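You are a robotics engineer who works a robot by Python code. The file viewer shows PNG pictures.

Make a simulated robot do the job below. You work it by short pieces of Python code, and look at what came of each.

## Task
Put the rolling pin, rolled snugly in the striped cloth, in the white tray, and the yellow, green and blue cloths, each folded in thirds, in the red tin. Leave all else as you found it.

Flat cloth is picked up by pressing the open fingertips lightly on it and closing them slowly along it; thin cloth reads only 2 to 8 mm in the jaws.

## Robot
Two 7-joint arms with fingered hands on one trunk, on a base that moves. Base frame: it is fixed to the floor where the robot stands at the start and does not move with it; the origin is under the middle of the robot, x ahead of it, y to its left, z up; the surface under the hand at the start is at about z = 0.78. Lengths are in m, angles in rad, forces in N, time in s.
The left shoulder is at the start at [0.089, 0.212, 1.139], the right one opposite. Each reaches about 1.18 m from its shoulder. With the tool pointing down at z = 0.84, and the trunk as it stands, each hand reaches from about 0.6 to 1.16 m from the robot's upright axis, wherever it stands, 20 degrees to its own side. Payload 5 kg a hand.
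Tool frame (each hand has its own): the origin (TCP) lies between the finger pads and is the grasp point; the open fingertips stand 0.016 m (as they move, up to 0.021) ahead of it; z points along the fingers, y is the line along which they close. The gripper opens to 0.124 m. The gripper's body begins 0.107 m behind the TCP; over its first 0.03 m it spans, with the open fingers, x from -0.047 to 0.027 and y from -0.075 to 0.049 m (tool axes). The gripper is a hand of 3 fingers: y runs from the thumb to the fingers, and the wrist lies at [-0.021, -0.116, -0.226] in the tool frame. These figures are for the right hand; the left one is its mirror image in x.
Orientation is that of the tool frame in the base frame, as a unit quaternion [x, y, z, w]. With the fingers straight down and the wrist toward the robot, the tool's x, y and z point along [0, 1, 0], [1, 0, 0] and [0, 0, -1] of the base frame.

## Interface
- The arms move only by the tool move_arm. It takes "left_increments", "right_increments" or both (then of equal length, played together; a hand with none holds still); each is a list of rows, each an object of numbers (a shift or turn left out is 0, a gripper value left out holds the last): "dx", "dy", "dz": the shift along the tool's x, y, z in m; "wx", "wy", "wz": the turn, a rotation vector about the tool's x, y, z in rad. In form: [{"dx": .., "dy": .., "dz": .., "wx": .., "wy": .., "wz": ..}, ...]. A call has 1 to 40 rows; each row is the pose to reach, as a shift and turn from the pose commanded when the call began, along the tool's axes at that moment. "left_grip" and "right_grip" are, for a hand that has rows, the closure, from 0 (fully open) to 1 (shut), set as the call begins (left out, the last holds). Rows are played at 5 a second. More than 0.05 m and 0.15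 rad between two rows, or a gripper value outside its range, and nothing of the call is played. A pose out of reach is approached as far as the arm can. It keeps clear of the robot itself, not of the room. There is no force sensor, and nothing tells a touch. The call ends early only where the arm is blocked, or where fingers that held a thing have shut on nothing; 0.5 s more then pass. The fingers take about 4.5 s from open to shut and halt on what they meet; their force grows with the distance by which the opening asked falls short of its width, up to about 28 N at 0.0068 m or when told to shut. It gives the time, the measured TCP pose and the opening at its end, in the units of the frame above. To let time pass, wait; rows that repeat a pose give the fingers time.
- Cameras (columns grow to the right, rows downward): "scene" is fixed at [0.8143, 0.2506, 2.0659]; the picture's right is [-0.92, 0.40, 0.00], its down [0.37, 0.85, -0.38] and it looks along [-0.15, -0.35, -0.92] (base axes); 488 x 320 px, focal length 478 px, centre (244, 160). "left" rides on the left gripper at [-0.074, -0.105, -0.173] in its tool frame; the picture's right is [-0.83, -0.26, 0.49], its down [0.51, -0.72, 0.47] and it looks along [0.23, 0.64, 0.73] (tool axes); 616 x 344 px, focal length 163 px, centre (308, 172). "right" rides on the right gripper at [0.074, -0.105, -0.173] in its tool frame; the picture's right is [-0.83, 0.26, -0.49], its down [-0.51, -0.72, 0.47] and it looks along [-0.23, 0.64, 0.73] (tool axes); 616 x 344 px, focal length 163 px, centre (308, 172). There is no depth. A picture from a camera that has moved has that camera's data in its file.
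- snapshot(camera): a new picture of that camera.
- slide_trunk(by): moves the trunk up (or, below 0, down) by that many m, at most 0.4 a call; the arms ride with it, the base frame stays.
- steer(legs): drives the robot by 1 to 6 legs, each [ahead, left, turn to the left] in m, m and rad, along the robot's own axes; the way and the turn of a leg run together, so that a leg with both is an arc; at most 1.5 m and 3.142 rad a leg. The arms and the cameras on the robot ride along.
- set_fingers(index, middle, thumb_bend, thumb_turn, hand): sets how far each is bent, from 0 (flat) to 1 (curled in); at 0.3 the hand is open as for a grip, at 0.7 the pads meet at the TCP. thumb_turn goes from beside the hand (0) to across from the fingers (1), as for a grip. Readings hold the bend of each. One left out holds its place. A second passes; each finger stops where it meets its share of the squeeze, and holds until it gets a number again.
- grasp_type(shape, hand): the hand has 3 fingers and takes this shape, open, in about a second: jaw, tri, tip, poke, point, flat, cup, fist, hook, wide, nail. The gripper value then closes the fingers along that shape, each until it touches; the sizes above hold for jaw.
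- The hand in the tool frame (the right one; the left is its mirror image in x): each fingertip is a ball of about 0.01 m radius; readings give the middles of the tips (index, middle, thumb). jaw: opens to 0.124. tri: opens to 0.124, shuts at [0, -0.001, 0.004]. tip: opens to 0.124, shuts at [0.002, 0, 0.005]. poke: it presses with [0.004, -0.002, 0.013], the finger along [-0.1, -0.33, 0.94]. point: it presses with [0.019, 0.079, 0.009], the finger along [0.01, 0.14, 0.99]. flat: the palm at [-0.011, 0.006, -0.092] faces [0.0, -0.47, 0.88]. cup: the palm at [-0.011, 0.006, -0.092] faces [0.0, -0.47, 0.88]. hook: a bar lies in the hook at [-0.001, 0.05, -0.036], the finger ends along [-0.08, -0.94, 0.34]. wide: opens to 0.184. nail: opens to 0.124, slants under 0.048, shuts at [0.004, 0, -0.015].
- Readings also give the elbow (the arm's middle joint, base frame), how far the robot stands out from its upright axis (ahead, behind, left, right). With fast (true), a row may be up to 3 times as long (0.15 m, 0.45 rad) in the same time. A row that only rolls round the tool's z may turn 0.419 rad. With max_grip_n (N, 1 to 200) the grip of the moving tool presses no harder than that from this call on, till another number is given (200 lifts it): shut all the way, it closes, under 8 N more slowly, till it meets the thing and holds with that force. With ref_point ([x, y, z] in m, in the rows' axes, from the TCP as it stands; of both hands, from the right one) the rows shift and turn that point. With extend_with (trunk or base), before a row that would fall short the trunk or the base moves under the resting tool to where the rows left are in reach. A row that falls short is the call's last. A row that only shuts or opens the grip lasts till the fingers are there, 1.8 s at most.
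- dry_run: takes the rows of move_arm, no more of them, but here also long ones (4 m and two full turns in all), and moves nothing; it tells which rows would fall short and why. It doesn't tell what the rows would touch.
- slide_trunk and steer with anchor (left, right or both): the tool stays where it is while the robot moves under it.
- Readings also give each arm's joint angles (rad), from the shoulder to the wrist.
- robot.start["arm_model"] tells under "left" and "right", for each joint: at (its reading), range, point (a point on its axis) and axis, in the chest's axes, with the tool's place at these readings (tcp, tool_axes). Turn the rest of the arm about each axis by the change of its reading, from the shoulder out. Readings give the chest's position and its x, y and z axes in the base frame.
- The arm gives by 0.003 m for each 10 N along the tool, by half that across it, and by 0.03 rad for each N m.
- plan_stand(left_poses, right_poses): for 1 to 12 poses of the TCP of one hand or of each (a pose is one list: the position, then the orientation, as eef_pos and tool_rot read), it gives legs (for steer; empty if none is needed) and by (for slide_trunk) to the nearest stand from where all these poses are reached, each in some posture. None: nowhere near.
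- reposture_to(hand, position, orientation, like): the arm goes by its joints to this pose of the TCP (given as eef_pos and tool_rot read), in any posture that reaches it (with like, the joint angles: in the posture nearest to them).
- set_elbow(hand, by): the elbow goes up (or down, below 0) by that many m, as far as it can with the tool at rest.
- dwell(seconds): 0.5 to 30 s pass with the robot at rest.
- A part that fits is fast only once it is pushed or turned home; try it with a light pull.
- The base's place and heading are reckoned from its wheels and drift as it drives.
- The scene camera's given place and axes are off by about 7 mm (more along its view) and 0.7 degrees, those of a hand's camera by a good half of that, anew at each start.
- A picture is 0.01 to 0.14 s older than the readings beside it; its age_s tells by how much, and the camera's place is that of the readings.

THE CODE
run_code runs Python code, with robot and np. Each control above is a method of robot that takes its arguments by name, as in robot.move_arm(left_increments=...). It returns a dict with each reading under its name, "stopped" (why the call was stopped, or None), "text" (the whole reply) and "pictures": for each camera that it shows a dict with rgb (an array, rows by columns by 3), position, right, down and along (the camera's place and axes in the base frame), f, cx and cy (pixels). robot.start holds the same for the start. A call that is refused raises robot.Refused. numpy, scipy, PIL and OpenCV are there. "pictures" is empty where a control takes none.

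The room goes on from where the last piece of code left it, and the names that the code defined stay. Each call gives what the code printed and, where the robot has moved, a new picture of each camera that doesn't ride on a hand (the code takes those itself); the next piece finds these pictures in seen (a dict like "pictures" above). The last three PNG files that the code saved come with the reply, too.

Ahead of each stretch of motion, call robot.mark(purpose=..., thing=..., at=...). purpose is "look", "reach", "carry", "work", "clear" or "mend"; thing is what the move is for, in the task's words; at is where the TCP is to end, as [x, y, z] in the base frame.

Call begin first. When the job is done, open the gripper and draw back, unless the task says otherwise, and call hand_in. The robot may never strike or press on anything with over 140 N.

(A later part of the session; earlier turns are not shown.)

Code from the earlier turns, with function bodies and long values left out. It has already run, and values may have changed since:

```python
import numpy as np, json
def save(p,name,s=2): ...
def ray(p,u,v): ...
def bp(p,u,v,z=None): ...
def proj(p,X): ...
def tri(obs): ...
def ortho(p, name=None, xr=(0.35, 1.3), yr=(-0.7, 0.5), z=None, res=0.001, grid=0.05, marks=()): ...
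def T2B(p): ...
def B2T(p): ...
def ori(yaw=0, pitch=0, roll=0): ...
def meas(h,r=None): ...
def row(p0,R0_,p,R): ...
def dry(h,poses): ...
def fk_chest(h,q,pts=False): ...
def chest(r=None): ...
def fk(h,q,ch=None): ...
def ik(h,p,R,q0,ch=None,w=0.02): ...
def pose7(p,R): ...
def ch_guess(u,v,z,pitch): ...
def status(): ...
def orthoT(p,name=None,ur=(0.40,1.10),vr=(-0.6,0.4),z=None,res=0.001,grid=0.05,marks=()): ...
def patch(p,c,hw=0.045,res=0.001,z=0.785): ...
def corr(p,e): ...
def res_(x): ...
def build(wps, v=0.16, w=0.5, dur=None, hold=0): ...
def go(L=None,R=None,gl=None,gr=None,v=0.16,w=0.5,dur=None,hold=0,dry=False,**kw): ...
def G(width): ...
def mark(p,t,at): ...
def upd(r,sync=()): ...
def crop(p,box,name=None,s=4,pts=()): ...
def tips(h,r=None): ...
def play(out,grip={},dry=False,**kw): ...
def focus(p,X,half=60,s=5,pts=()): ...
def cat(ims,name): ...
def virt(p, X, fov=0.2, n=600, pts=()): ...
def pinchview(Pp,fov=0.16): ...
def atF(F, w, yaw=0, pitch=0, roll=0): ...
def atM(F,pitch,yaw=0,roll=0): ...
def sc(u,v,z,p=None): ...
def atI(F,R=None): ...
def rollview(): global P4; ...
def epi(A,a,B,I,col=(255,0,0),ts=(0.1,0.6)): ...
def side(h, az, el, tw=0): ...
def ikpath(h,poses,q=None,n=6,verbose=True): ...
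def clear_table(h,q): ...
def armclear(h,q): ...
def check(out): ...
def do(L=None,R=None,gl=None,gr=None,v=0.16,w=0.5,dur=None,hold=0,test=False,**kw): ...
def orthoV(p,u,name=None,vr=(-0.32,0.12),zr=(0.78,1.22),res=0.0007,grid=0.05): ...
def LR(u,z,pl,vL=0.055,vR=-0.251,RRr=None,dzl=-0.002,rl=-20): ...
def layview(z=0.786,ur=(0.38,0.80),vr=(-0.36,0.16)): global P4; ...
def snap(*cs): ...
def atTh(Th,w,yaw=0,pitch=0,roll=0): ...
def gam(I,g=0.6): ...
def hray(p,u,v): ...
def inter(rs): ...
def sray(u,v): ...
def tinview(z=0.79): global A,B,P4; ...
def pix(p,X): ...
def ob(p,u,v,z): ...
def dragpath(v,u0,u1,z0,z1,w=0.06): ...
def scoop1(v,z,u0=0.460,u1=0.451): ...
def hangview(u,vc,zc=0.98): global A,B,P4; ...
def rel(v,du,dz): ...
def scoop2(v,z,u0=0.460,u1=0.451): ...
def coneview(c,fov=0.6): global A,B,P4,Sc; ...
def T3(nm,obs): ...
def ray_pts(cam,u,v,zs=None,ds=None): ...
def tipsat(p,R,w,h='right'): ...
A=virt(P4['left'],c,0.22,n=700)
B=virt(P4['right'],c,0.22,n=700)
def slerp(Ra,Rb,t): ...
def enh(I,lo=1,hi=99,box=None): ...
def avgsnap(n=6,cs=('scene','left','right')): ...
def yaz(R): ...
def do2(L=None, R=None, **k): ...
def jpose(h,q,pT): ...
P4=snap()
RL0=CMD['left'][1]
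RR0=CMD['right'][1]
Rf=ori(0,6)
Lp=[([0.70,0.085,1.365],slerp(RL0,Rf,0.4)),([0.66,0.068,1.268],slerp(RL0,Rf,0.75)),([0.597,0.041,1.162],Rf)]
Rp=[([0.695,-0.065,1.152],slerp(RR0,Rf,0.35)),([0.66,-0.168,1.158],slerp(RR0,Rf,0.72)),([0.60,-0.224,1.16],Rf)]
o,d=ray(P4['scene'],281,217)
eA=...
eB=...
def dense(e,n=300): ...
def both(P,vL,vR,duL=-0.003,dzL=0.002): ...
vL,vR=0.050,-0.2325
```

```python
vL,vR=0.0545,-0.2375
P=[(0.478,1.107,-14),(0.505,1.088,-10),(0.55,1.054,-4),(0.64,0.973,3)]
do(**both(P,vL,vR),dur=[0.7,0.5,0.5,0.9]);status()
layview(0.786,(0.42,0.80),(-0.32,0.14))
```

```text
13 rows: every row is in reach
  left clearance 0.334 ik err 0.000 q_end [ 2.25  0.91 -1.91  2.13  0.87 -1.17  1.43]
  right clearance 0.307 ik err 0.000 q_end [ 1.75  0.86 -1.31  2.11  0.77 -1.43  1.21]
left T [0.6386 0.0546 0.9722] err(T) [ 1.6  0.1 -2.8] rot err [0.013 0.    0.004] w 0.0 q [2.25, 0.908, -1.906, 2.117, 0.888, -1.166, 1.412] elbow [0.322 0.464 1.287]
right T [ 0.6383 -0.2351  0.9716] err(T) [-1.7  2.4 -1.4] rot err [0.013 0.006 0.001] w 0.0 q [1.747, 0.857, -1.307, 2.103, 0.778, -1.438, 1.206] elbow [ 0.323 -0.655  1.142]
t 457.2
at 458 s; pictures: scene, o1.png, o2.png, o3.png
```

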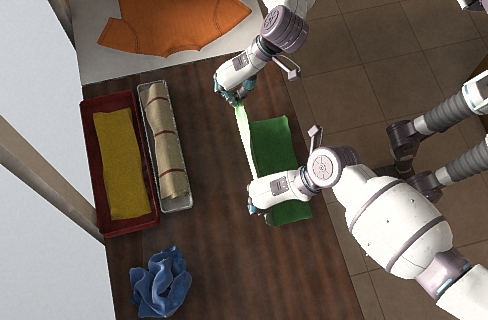

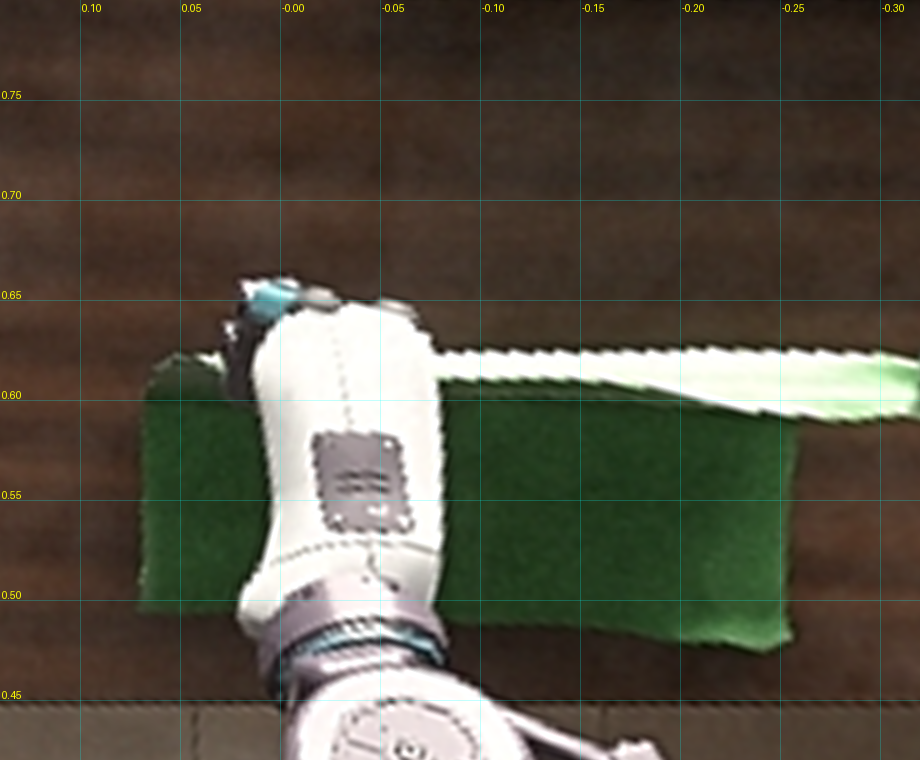

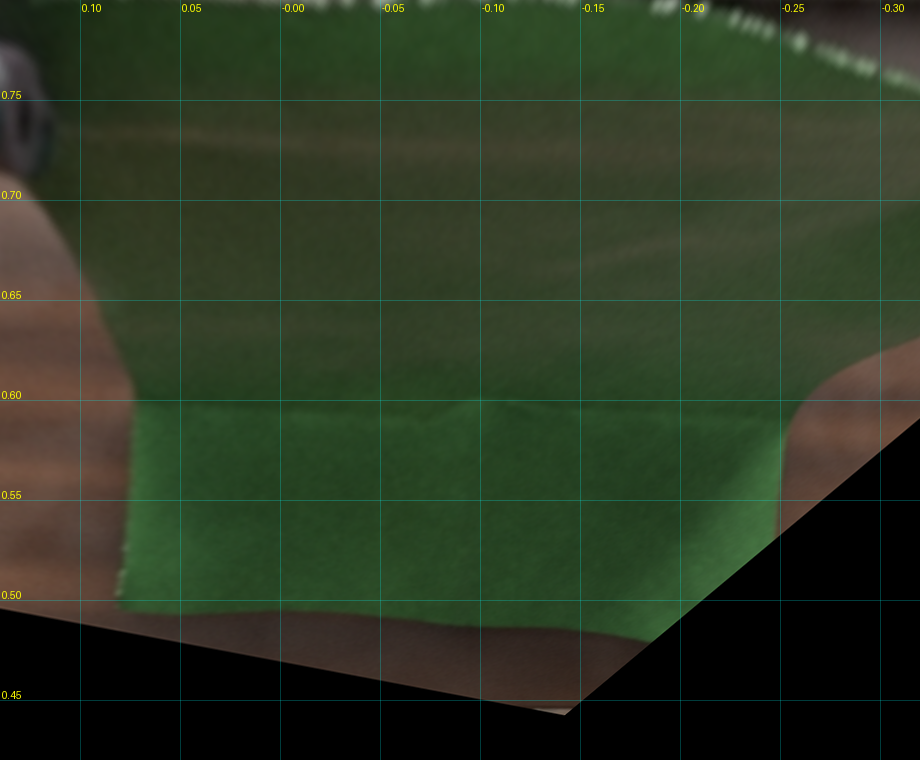

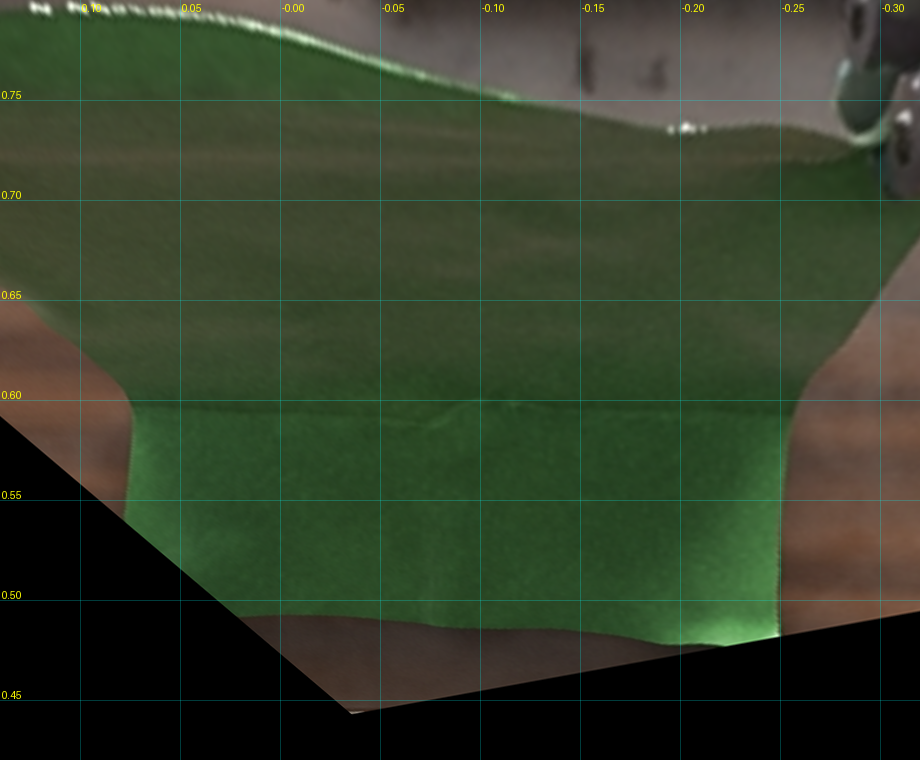

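```python
def both(P,vL,vR,duL=-0.003,dzL=0.002,duR=0.0):
    vL=np.broadcast_to(vL,(len(P),));vR=np.broadcast_to(vR,(len(P),))
    return dict(L=[([u+duL,a,z+dzL],ori(0,p)) for (u,z,p),a in zip(P,vL)],R=[([u+duR,b,z],ori(0,p)) for (u,z,p),b in zip(P,vR)])
P=[(0.742,0.897,10)]
do(**both(P,0.050,-0.242,duL=0.002,duR=-0.005),dur=[1.1]);status()
P=[(0.71,0.885,13),(0.677,0.866,22),(0.636,0.828,35)]
layview(0.786,(0.42,0.80),(-0.32,0.14))
```

```text
6 rows: every row is in reach
  left clearance 0.243 ik err 0.000 q_end [ 2.1   0.79 -1.93  1.87  0.64 -1.    1.48]
  right clearance 0.232 ik err 0.000 q_end [ 1.66  0.79 -1.36  1.88  0.54 -1.21  1.19]
left T [0.7443 0.0486 0.8959] err(T) [ 0.3 -1.4 -3.1] rot err [ 0.008 -0.001  0.006] w 0.0 q [2.1, 0.791, -1.929, 1.861, 0.646, -0.997, 1.473] elbow [0.365 0.424 1.24 ]
right T [ 0.7356 -0.2397  0.8963] err(T) [-1.4  2.3 -0.7] rot err [ 0.006  0.003 -0.002] w 0.0 q [1.662, 0.784, -1.365, 1.874, 0.548, -1.208, 1.19] elbow [ 0.335 -0.629  1.104]
t 459.4
at 460 s; pictures: scene, o1.png, o2.png, o3.png
```

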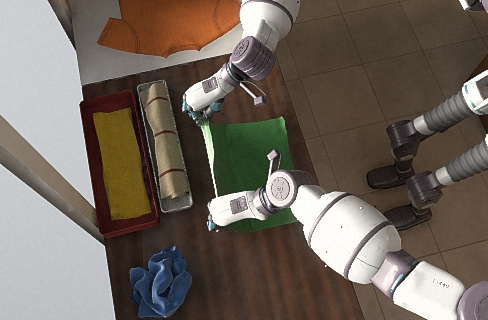

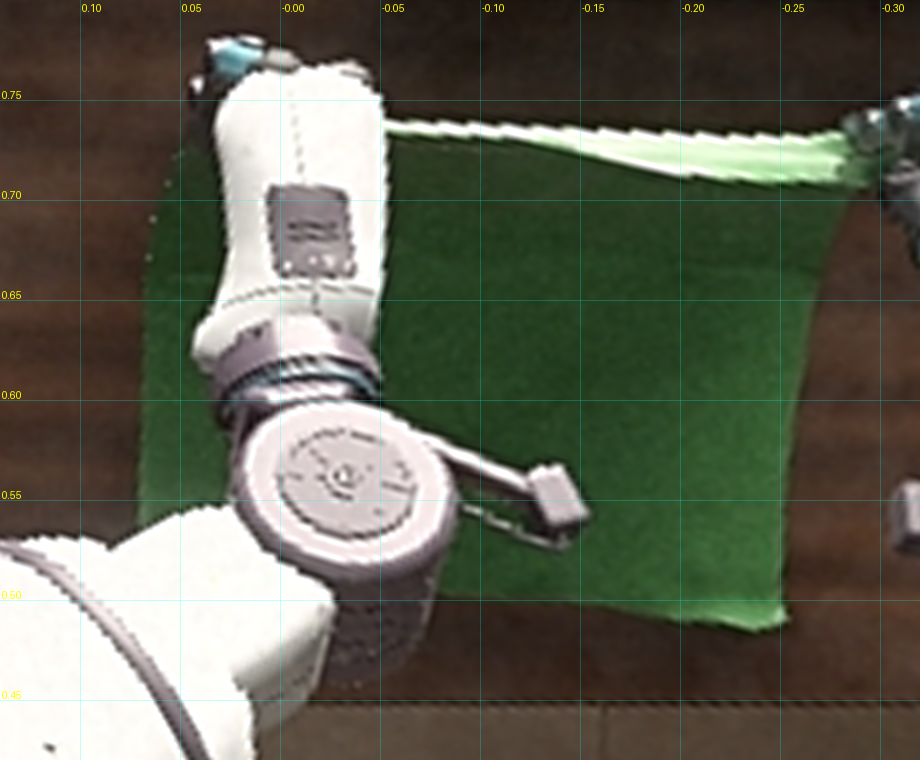

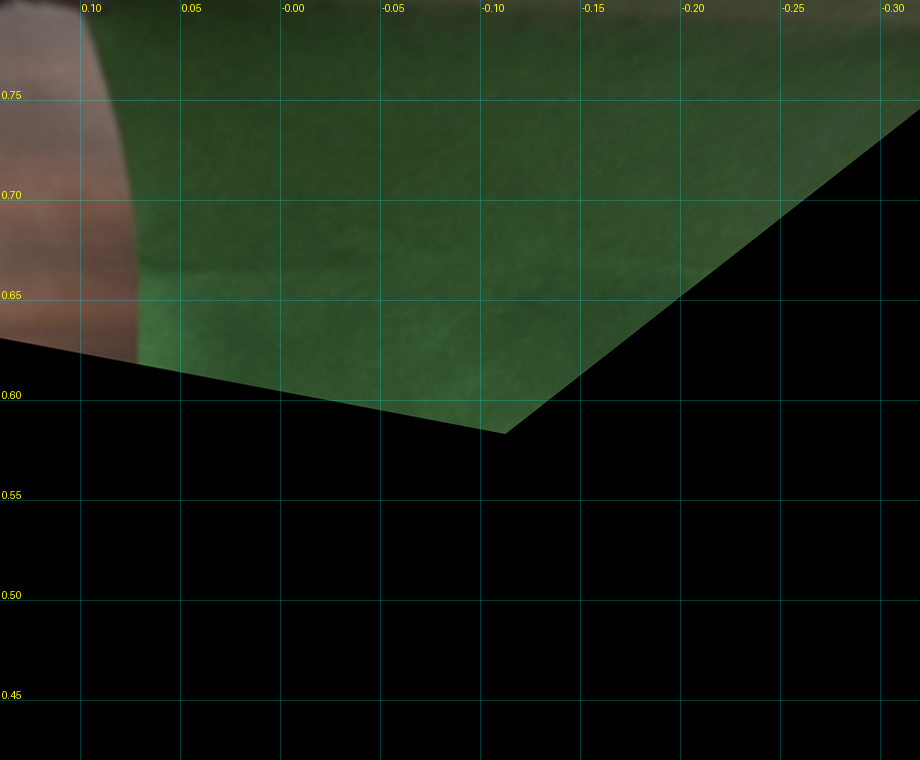

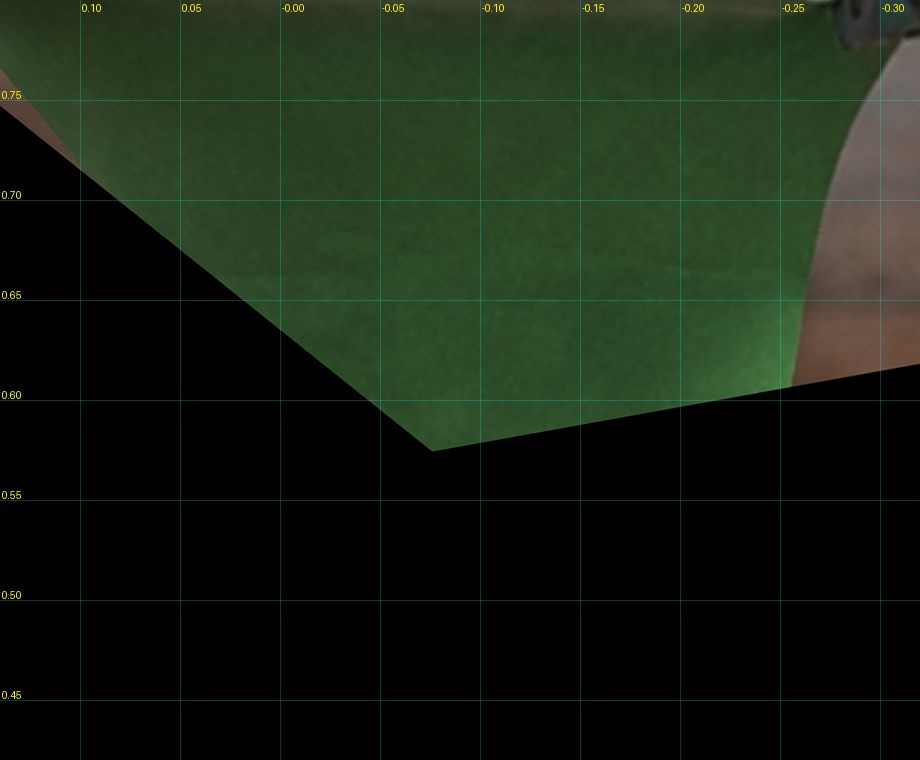

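```python
P=[(0.724,0.877,13),(0.69,0.859,22),(0.650,0.828,35)]
mark('work','green cloth',[0.655,0.05,0.828])
do(**both(P,0.051,-0.2405,duL=0.006,duR=-0.009),dur=[0.5,0.6,0.8],hold=1);status()
layview(0.79,(0.42,0.80),(-0.32,0.14))
```

```text
11 rows: every row is in reach
  left clearance 0.098 ik err 0.000 q_end [ 1.8   0.88 -1.97  2.11 -0.26 -1.27  1.91]
  right clearance 0.098 ik err 0.000 q_end [ 1.34  0.89 -1.45  2.13 -0.32 -1.22  1.6 ]
left T [0.6563 0.05   0.8284] err(T) [ 0.3 -1.  -1.6] rot err [ 0.01  -0.005  0.002] w 0.0 q [1.801, 0.881, -1.976, 2.103, -0.25, -1.255, 1.916] elbow [0.321 0.456 1.14 ]
right T [ 0.6393 -0.2377  0.8273] err(T) [-1.7  2.8 -0.7] rot err [ 0.002  0.008 -0.001] w 0.0 q [1.332, 0.887, -1.438, 2.128, -0.316, -1.211, 1.593] elbow [ 0.246 -0.663  1.022]
t 462.3
at 463 s; pictures: scene, o1.png, o2.png, o3.png
```

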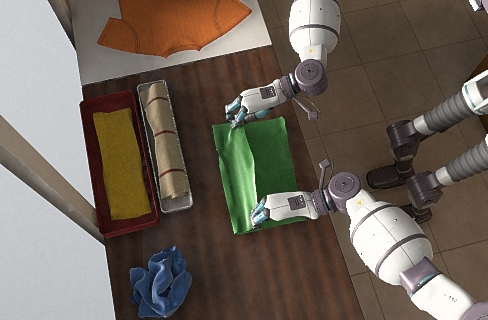

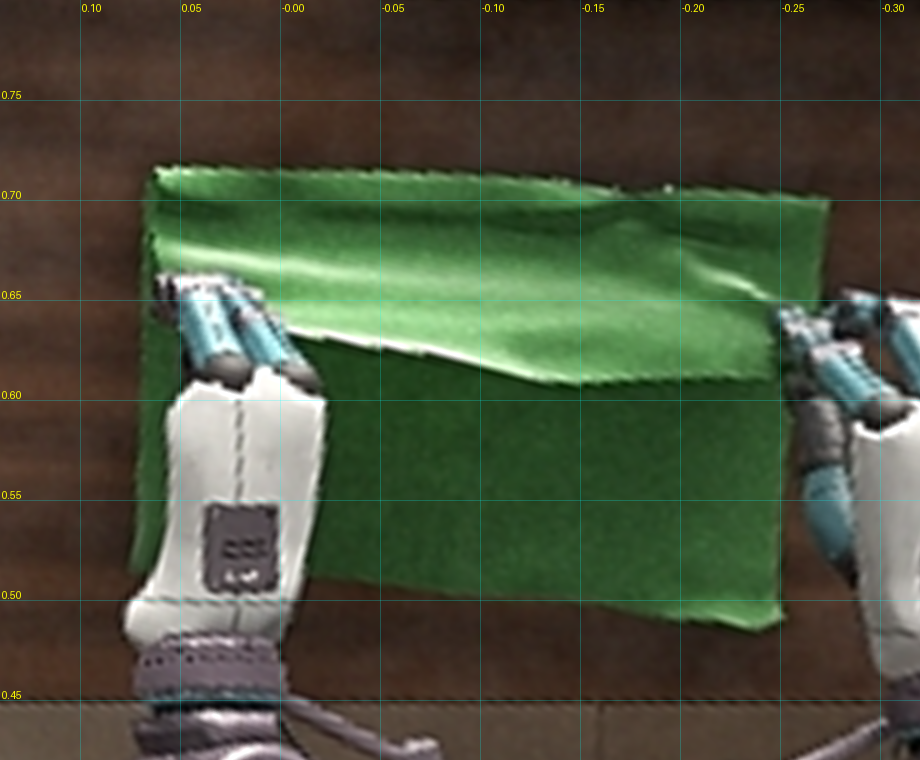

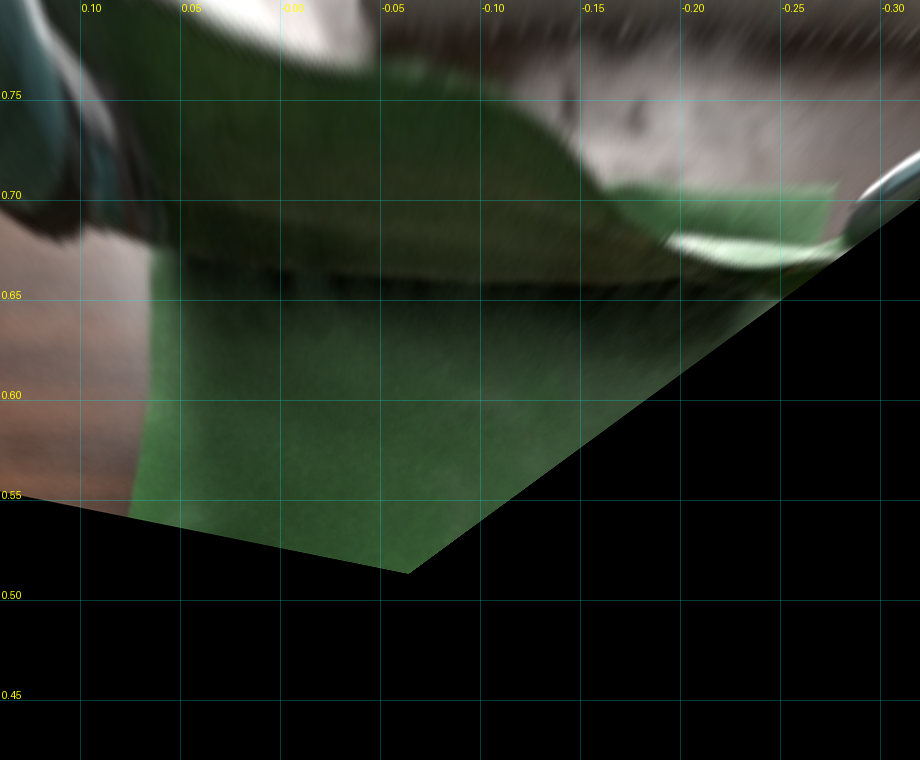

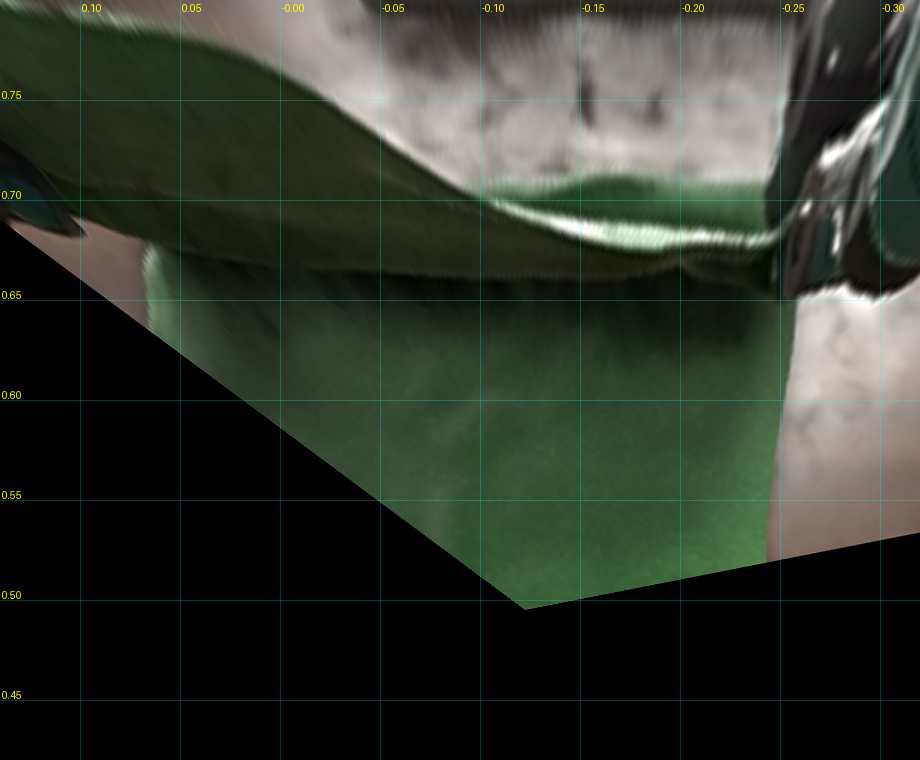

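```python
P=[(0.647,0.827,33),(0.605,0.824,22),(0.57,0.828,13)]
d=both(P,[0.051,0.051,0.052],[-0.2405,-0.24,-0.236],duL=0.006,duR=-0.009)
uL0,uR0=0.551,0.528;vL,vR=0.055,-0.227
d['L'].append(atF([uL0+0.008,vL,0.822],0.06,0,3));d['R'].append(atF([uR0+0.008,vR,0.822],0.06,0,3))
mark('clear','green cloth',d['L'][-1][0])
do(**d,dur=[0.7,0.7,0.5,0.7],gl=G(0.06),gr=G(0.06));status()
layview(0.786,(0.42,0.80),(-0.32,0.14))
```

```text
13 rows: every row is in reach
  left clearance 0.099 ik err 0.000 q_end [ 1.96  0.97 -1.98  2.32  0.45 -1.24  1.67]
  right clearance 0.099 ik err 0.000 q_end [ 1.43  0.93 -1.41  2.35  0.38 -1.46  1.42]
left T [0.5193 0.0549 0.823 ] err(T) [ 1.  -0.1 -1.4] rot err [ 0.002 -0.006  0.004] w 0.0593 q [1.944, 0.974, -1.97, 2.314, 0.445, -1.234, 1.665] elbow [0.298 0.486 1.189]
right T [ 0.4945 -0.2258  0.8242] err(T) [-0.8  1.2 -0.2] rot err [ 0.006  0.002 -0.002] w 0.0598 q [1.436, 0.927, -1.419, 2.353, 0.387, -1.457, 1.422] elbow [ 0.256 -0.676  1.057]
t 466.0
at 466 s; pictures: scene, o1.png, o2.png, o3.png
```

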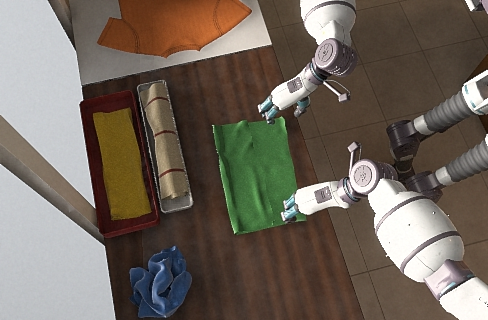

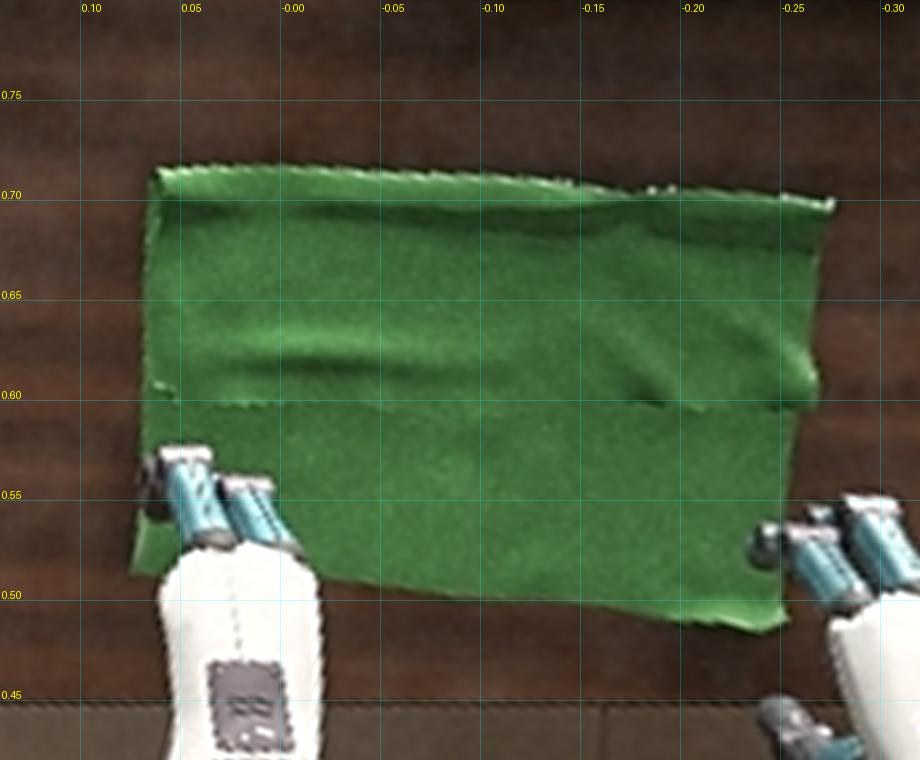

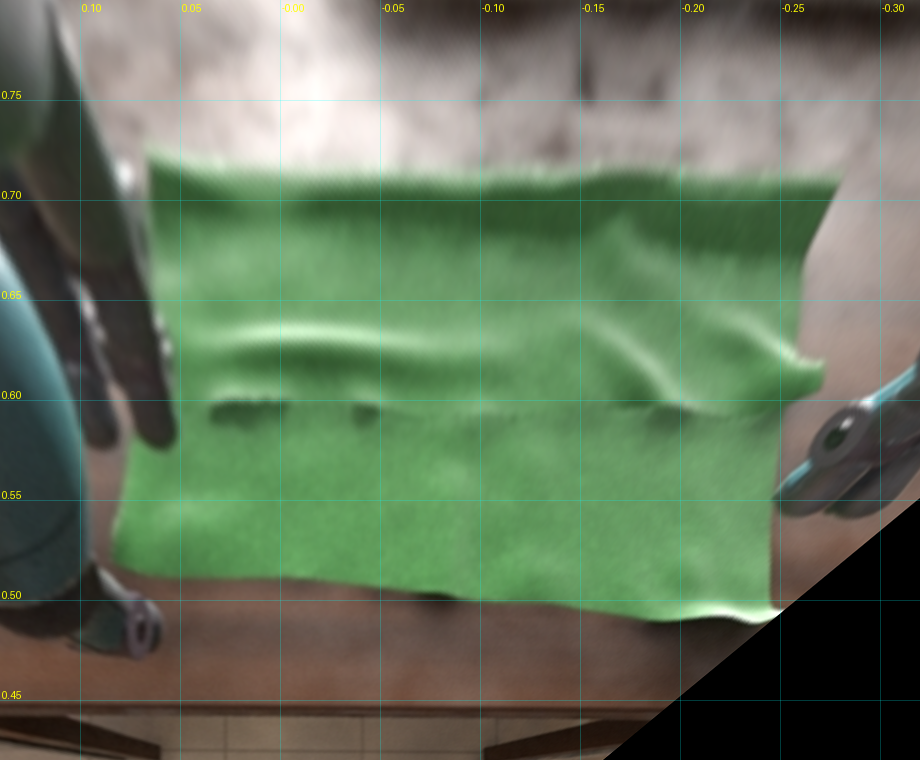

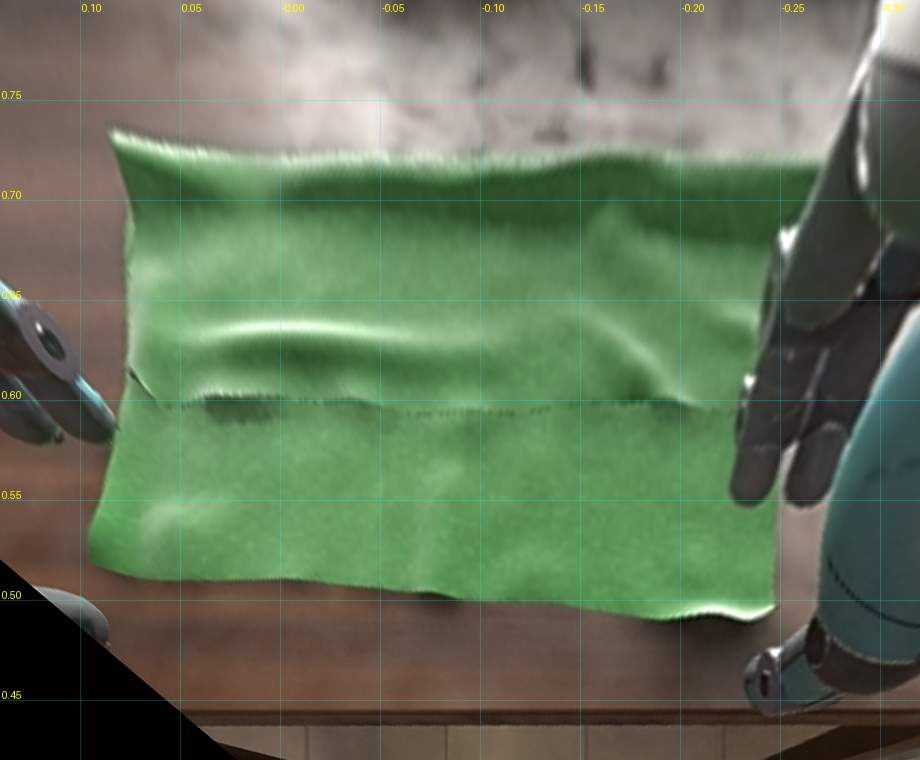

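```python
def dragpath2(v,u0,z0,z1,u1=0.46,w=0.06):
    P=[atF([u0+0.003,v,z0+0.014],w,0,-1),atF([u0,v,z0],w,0,-1)]
    for f in (0.33,0.58,0.8,1):
        u=u0+(u1-u0)*f;p=np.interp(u,[0.46,0.478,0.497,0.51,0.525],[48,33,15,3,-1])
        P.append(atF([u,v,z0+(z1-z0)*f],w,0,p))
    return P
vL,vR=0.052,-0.2265
Lp=dragpath2(vL,0.551,0.791,0.7888);Rp=dragpath2(vR,0.528,0.7915,0.7912)
mark('work','green cloth',Lp[-1][0])
do(L=Lp,R=Rp,dur=[0.4,0.5,0.7,0.6,0.6,0.6]);status()
layview(0.786,(0.36,0.74),(-0.32,0.14))
```

```text
17 rows: every row is in reach
  left clearance 0.167 ik err 0.000 q_end [ 1.48  0.87 -2.24  2.28 -0.92 -1.77  2.02]
  right clearance 0.173 ik err 0.000 q_end [ 1.05  0.91 -1.73  2.28 -1.03 -1.54  1.8 ]
left T [0.4302 0.0519 0.7633] err(T) [ 0.6 -0.1  1.6] rot err [-0.002 -0.004 -0.002] w 0.0609 q [1.349, 0.92, -2.082, 2.283, -0.97, -1.686, 1.963] elbow [0.233 0.471 1.019]
right T [ 0.4284 -0.2259  0.7675] err(T) [-1.2  0.6  3.4] rot err [-0.002  0.005 -0.001] w 0.0604 q [1.052, 0.913, -1.733, 2.283, -1.037, -1.539, 1.801] elbow [ 0.164 -0.671  0.963]
t 469.8
at 470 s; pictures: scene, o1.png, o2.png, o3.png
```

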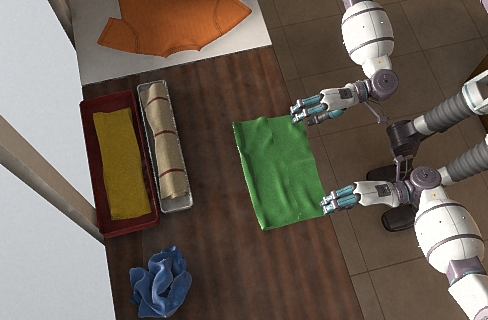

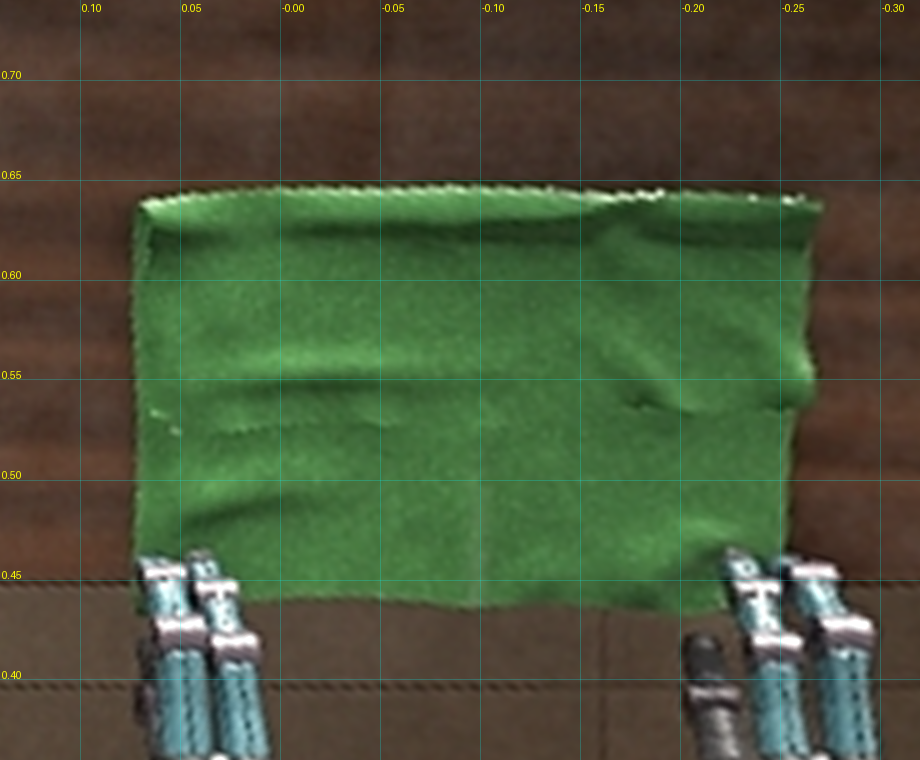

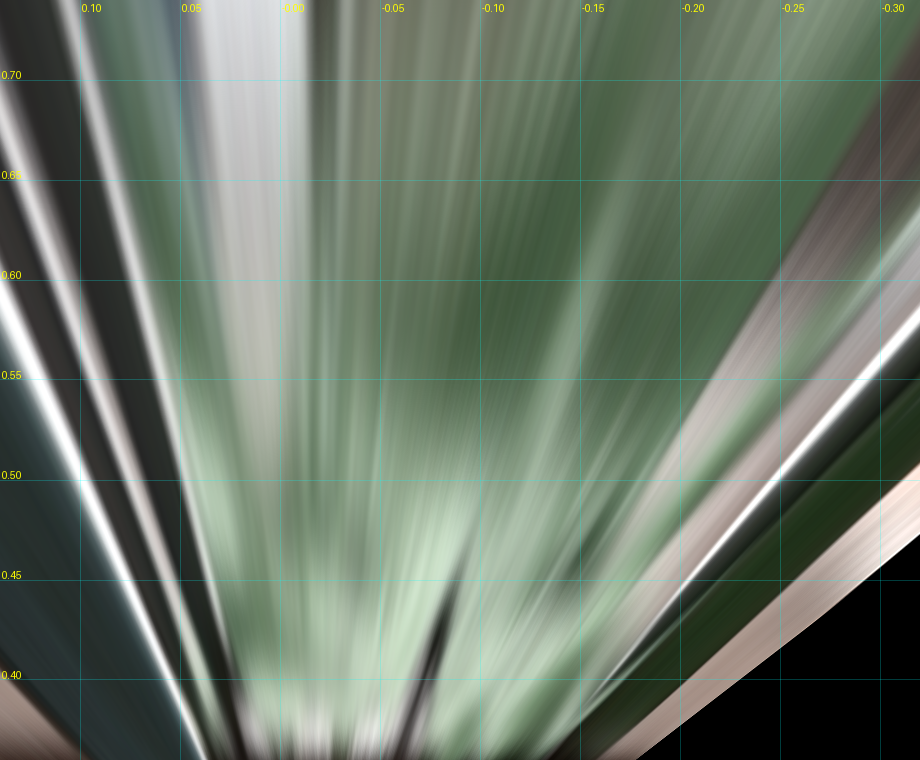

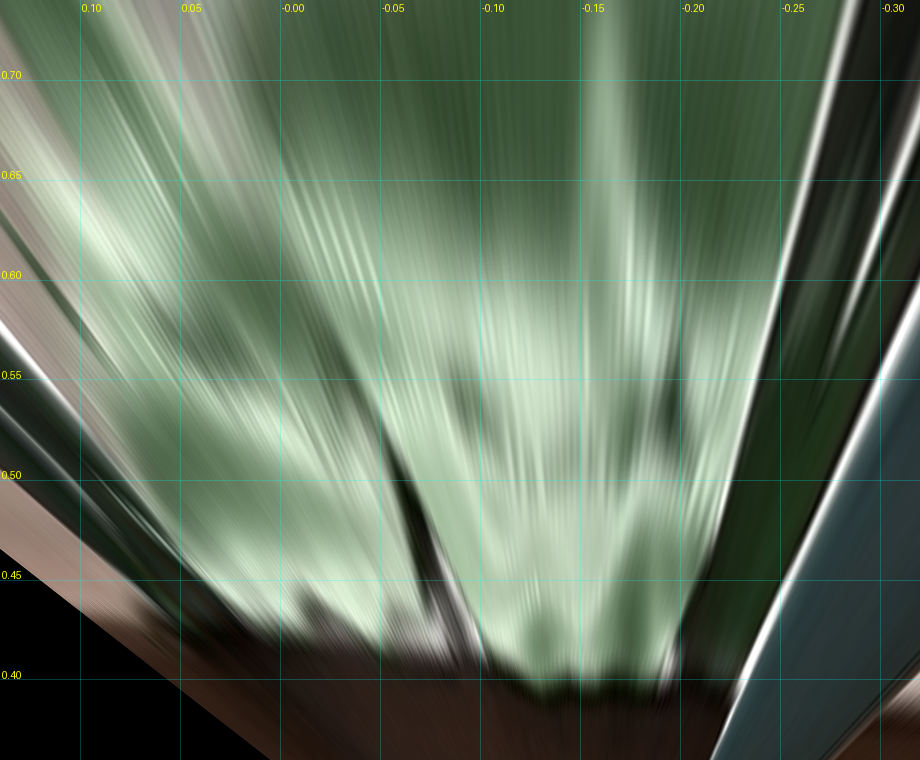

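```python
cL=T2B([0.445,vL,0.783]);cR=T2B([0.445,vR,0.783])
cat([gam(virt(P4['right'],cL,0.14),0.7),gam(virt(P4['left'],cR,0.14),0.7)],'c1.png')
cat([gam(virt(P4['left'],cL,0.14),0.7),gam(virt(P4['right'],cR,0.14),0.7)],'c2.png')
for h in('left','right'): print(h,[np.round(B2T(x),4) for x in tips(h)])
```

```text
left [array([0.461 , 0.0436, 0.7904]), array([0.461 , 0.0664, 0.7896]), array([0.4049, 0.0514, 0.7309])]
right [array([ 0.4605, -0.2172,  0.7943]), array([ 0.4577, -0.2416,  0.7932]), array([ 0.4043, -0.2255,  0.7342])]
at 470 s; pictures: c1.png, c2.png
```

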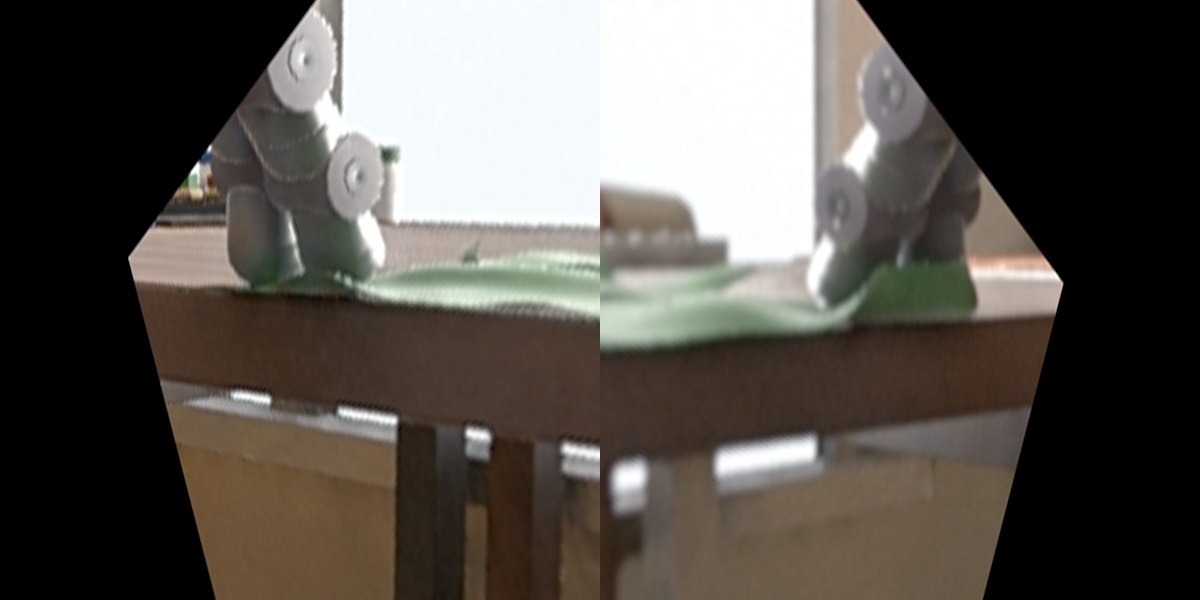

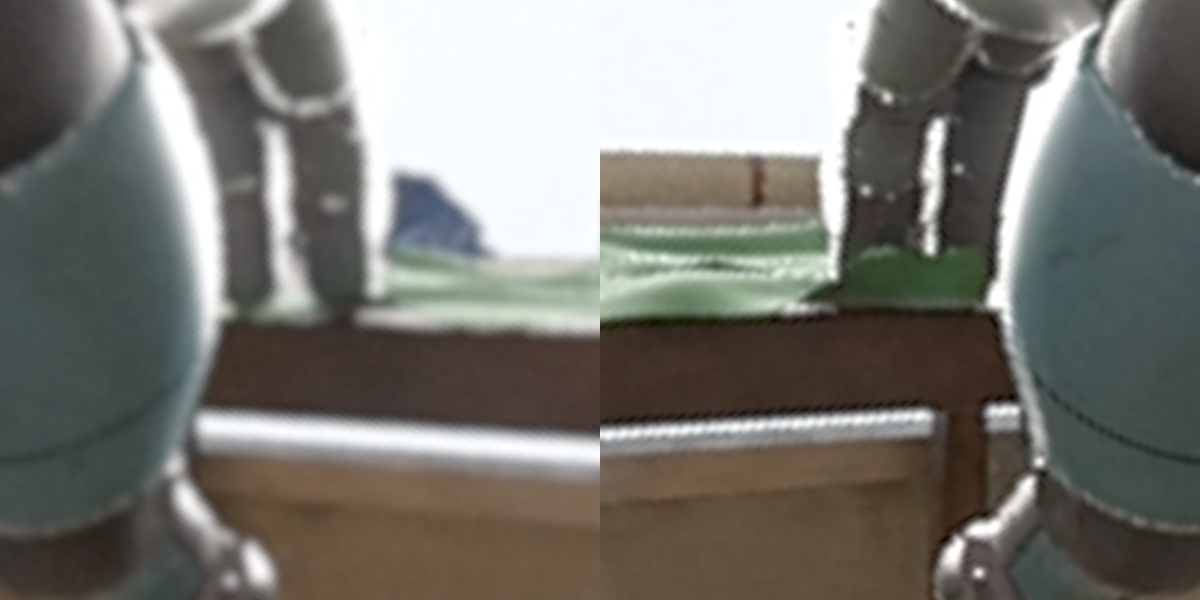

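```python
mark('reach','green cloth',atF([0.445,vL,0.7935],0,0,57)[0])
do(L=scoop1(vL,0.7893),R=scoop1(vR,0.7922),dur=[0.45,0.5,0.5],gl=G(0.021),gr=G(0.021));status()
P4=snap()
cat([gam(virt(P4['right'],cL,0.14),0.7),gam(virt(P4['left'],cR,0.14),0.7)],'c1.png')
for h in('left','right'): print(h,[np.round(B2T(x),4) for x in tips(h)])
orthoT(P4['scene'],'o1.png',ur=(0.36,0.70),vr=(-0.32,0.14),z=0.786,res=0.0005,grid=0.05)
```

```text
8 rows: every row is in reach
  left clearance 0.169 ik err 0.000 q_end [ 1.32  0.89 -2.1   2.21 -1.14 -1.76  1.98]
  right clearance 0.188 ik err 0.000 q_end [ 1.04  0.89 -1.75  2.21 -1.22 -1.58  1.85]
left T [0.4373 0.0522 0.7746] err(T) [ 0.5  0.2 -0.5] rot err [ 0.005 -0.002 -0.003] w 0.0223 q [1.265, 0.911, -2.025, 2.215, -1.159, -1.716, 1.967] elbow [0.219 0.466 0.999]
right T [ 0.4355 -0.2259  0.7783] err(T) [-1.4  0.6  0.3] rot err [0.002 0.006 0.004] w 0.0253 q [1.03, 0.89, -1.742, 2.211, -1.225, -1.576, 1.854] elbow [ 0.162 -0.663  0.952]
t 472.1
left [array([0.4521, 0.0434, 0.7885]), array([0.4526, 0.0678, 0.7904]), array([0.43  , 0.0521, 0.7571])]
right [array([ 0.4515, -0.2181,  0.7939]), array([ 0.4508, -0.2414,  0.7947]), array([ 0.4267, -0.2258,  0.7592])]
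at 473 s; pictures: scene, c1.png, o1.png
```

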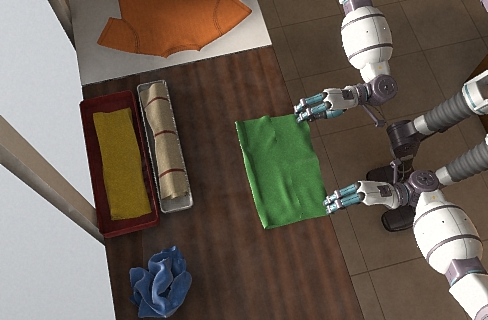

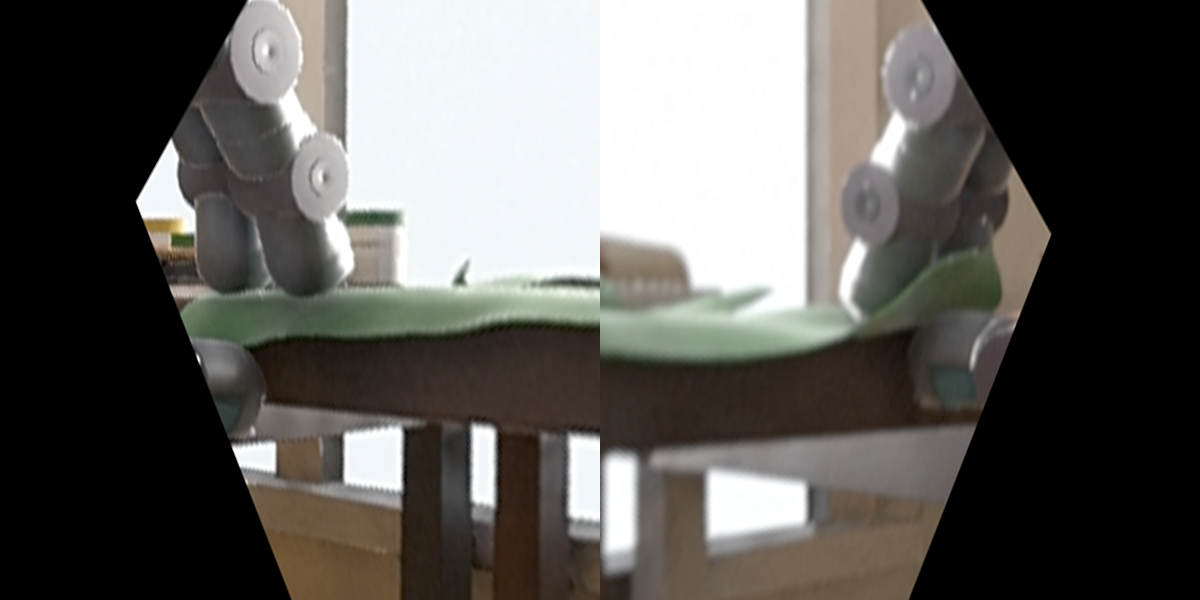

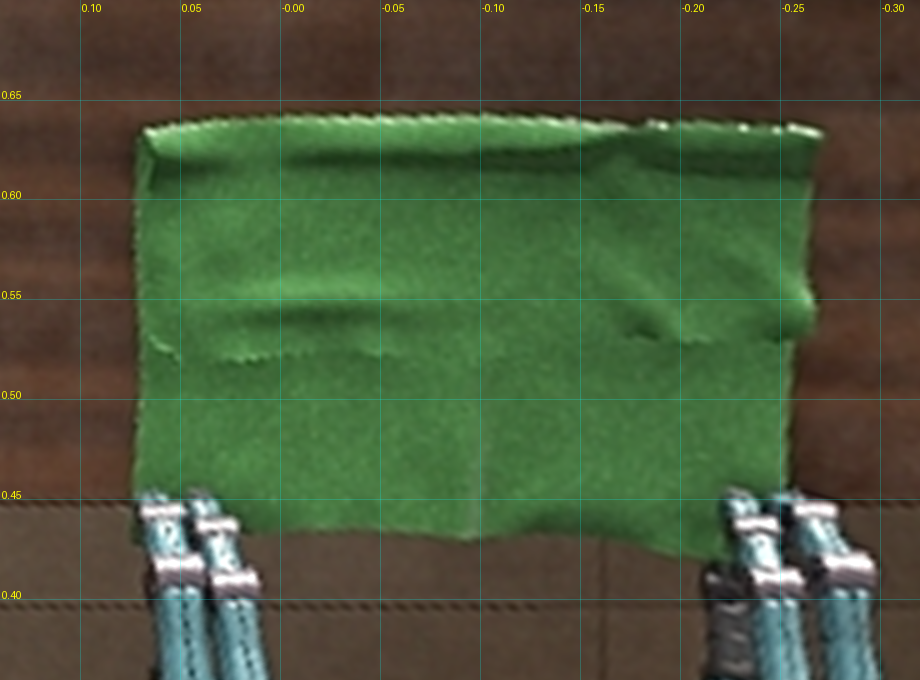

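```python
def closeP(v,z,p=57): return [atF([0.448,v,z-0.002],0.008,0,p),atF([0.446,v,z],0,0,p)]
do(L=closeP(vL,0.7935),R=closeP(vR,0.7965),dur=[0.5,0.5],gl=1,gr=1,max_grip_n=25,hold=2);status()
P4=snap()
cat([gam(virt(P4['right'],cL+[0,0,0],0.14),0.7),gam(virt(P4['left'],cR,0.14),0.7)],'c1.png')
for h in('left','right'): print(h,[np.round(B2T(x),4) for x in tips(h)])
orthoT(P4['scene'],'o1.png',ur=(0.36,0.70),vr=(-0.32,0.14),z=0.786,res=0.0005,grid=0.05)
```

```text
7 rows: every row is in reach
  left clearance 0.176 ik err 0.000 q_end [ 1.28  0.92 -2.02  2.25 -1.14 -1.71  1.94]
  right clearance 0.189 ik err 0.000 q_end [ 1.04  0.9  -1.73  2.25 -1.2  -1.57  1.82]
left T [0.437  0.0527 0.7866] err(T) [ 0.4  0.7 -0.5] rot err [ 0.    -0.001  0.002] w 0.0 q [1.272, 0.927, -2.016, 2.25, -1.145, -1.705, 1.943] elbow [0.217 0.472 1.005]
right T [ 0.4354 -0.2257  0.7902] err(T) [-1.2  0.8  0.1] rot err [ 0.002  0.003 -0.002] w 0.0066 q [1.035, 0.902, -1.731, 2.25, -1.201, -1.567, 1.822] elbow [ 0.161 -0.668  0.957]
t 475.0
left [array([0.4446, 0.0426, 0.7874]), array([0.4432, 0.0689, 0.7878]), array([0.4341, 0.0536, 0.776 ])]
right [array([ 0.4445, -0.217 ,  0.7971]), array([ 0.4414, -0.2417,  0.7961]), array([ 0.4325, -0.2249,  0.7843])]
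at 476 s; pictures: scene, c1.png, o1.png
```

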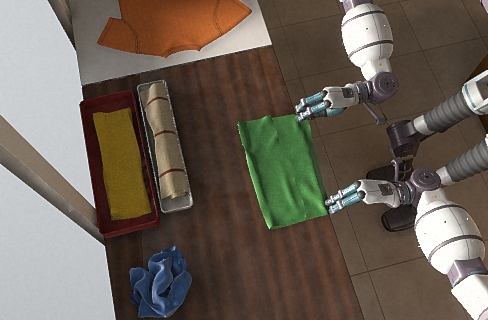

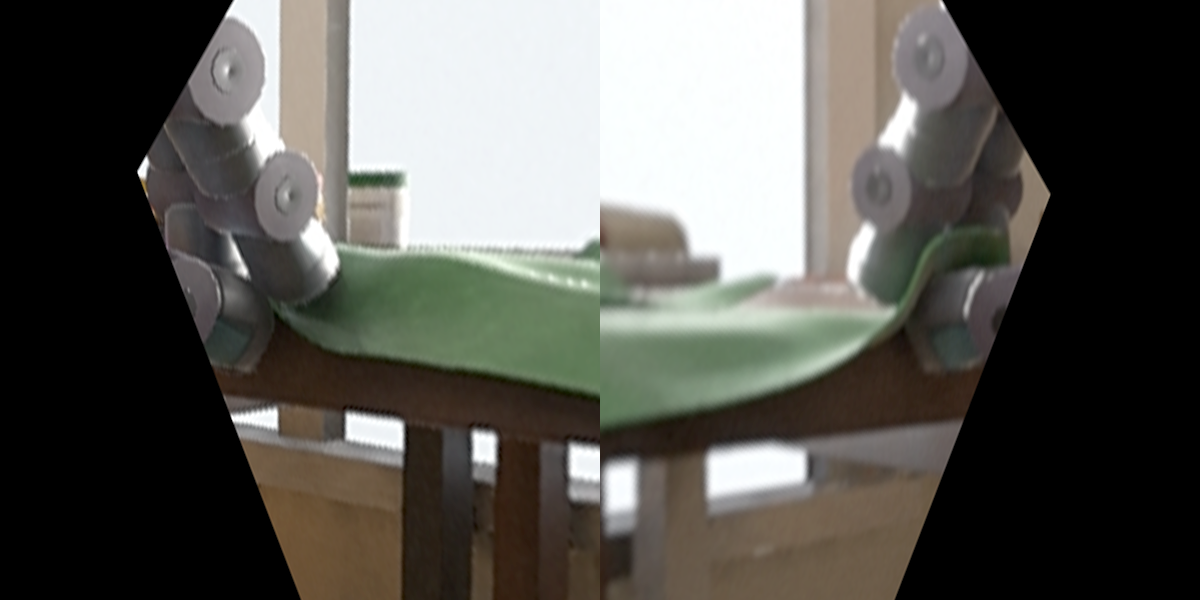

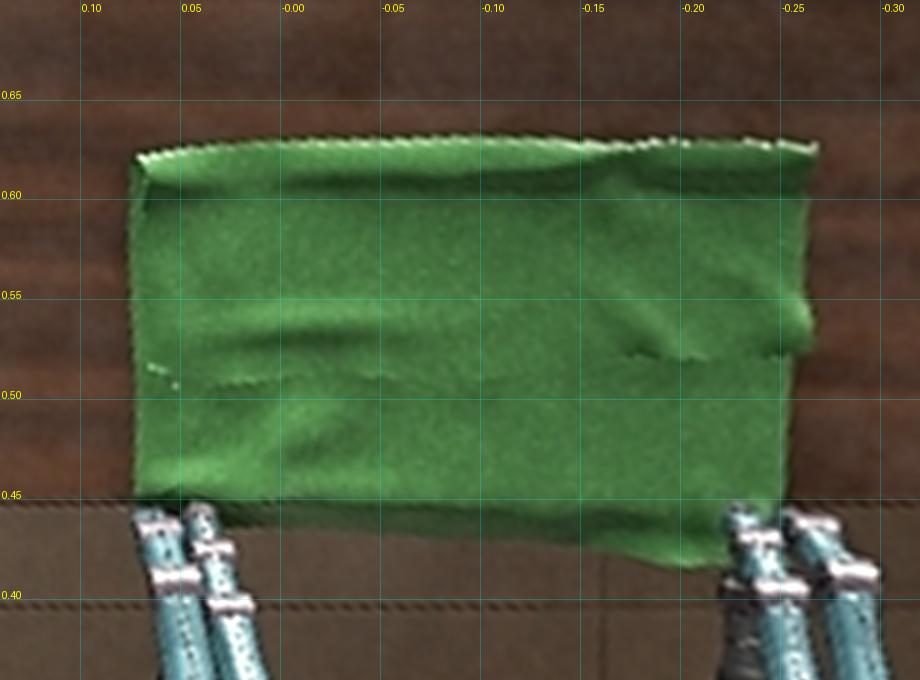

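```python
cL2=meas('left')[0]
cat([gam(virt(P4['right'],cL2,0.07),0.6),gam(virt(P4['left'],cL2,0.09),0.6)],'c1.png')
gam(virt(P4['scene'],cL2,0.12),0.7).save('c2.png')
```

```text
at 476 s; pictures: c1.png, c2.png
```

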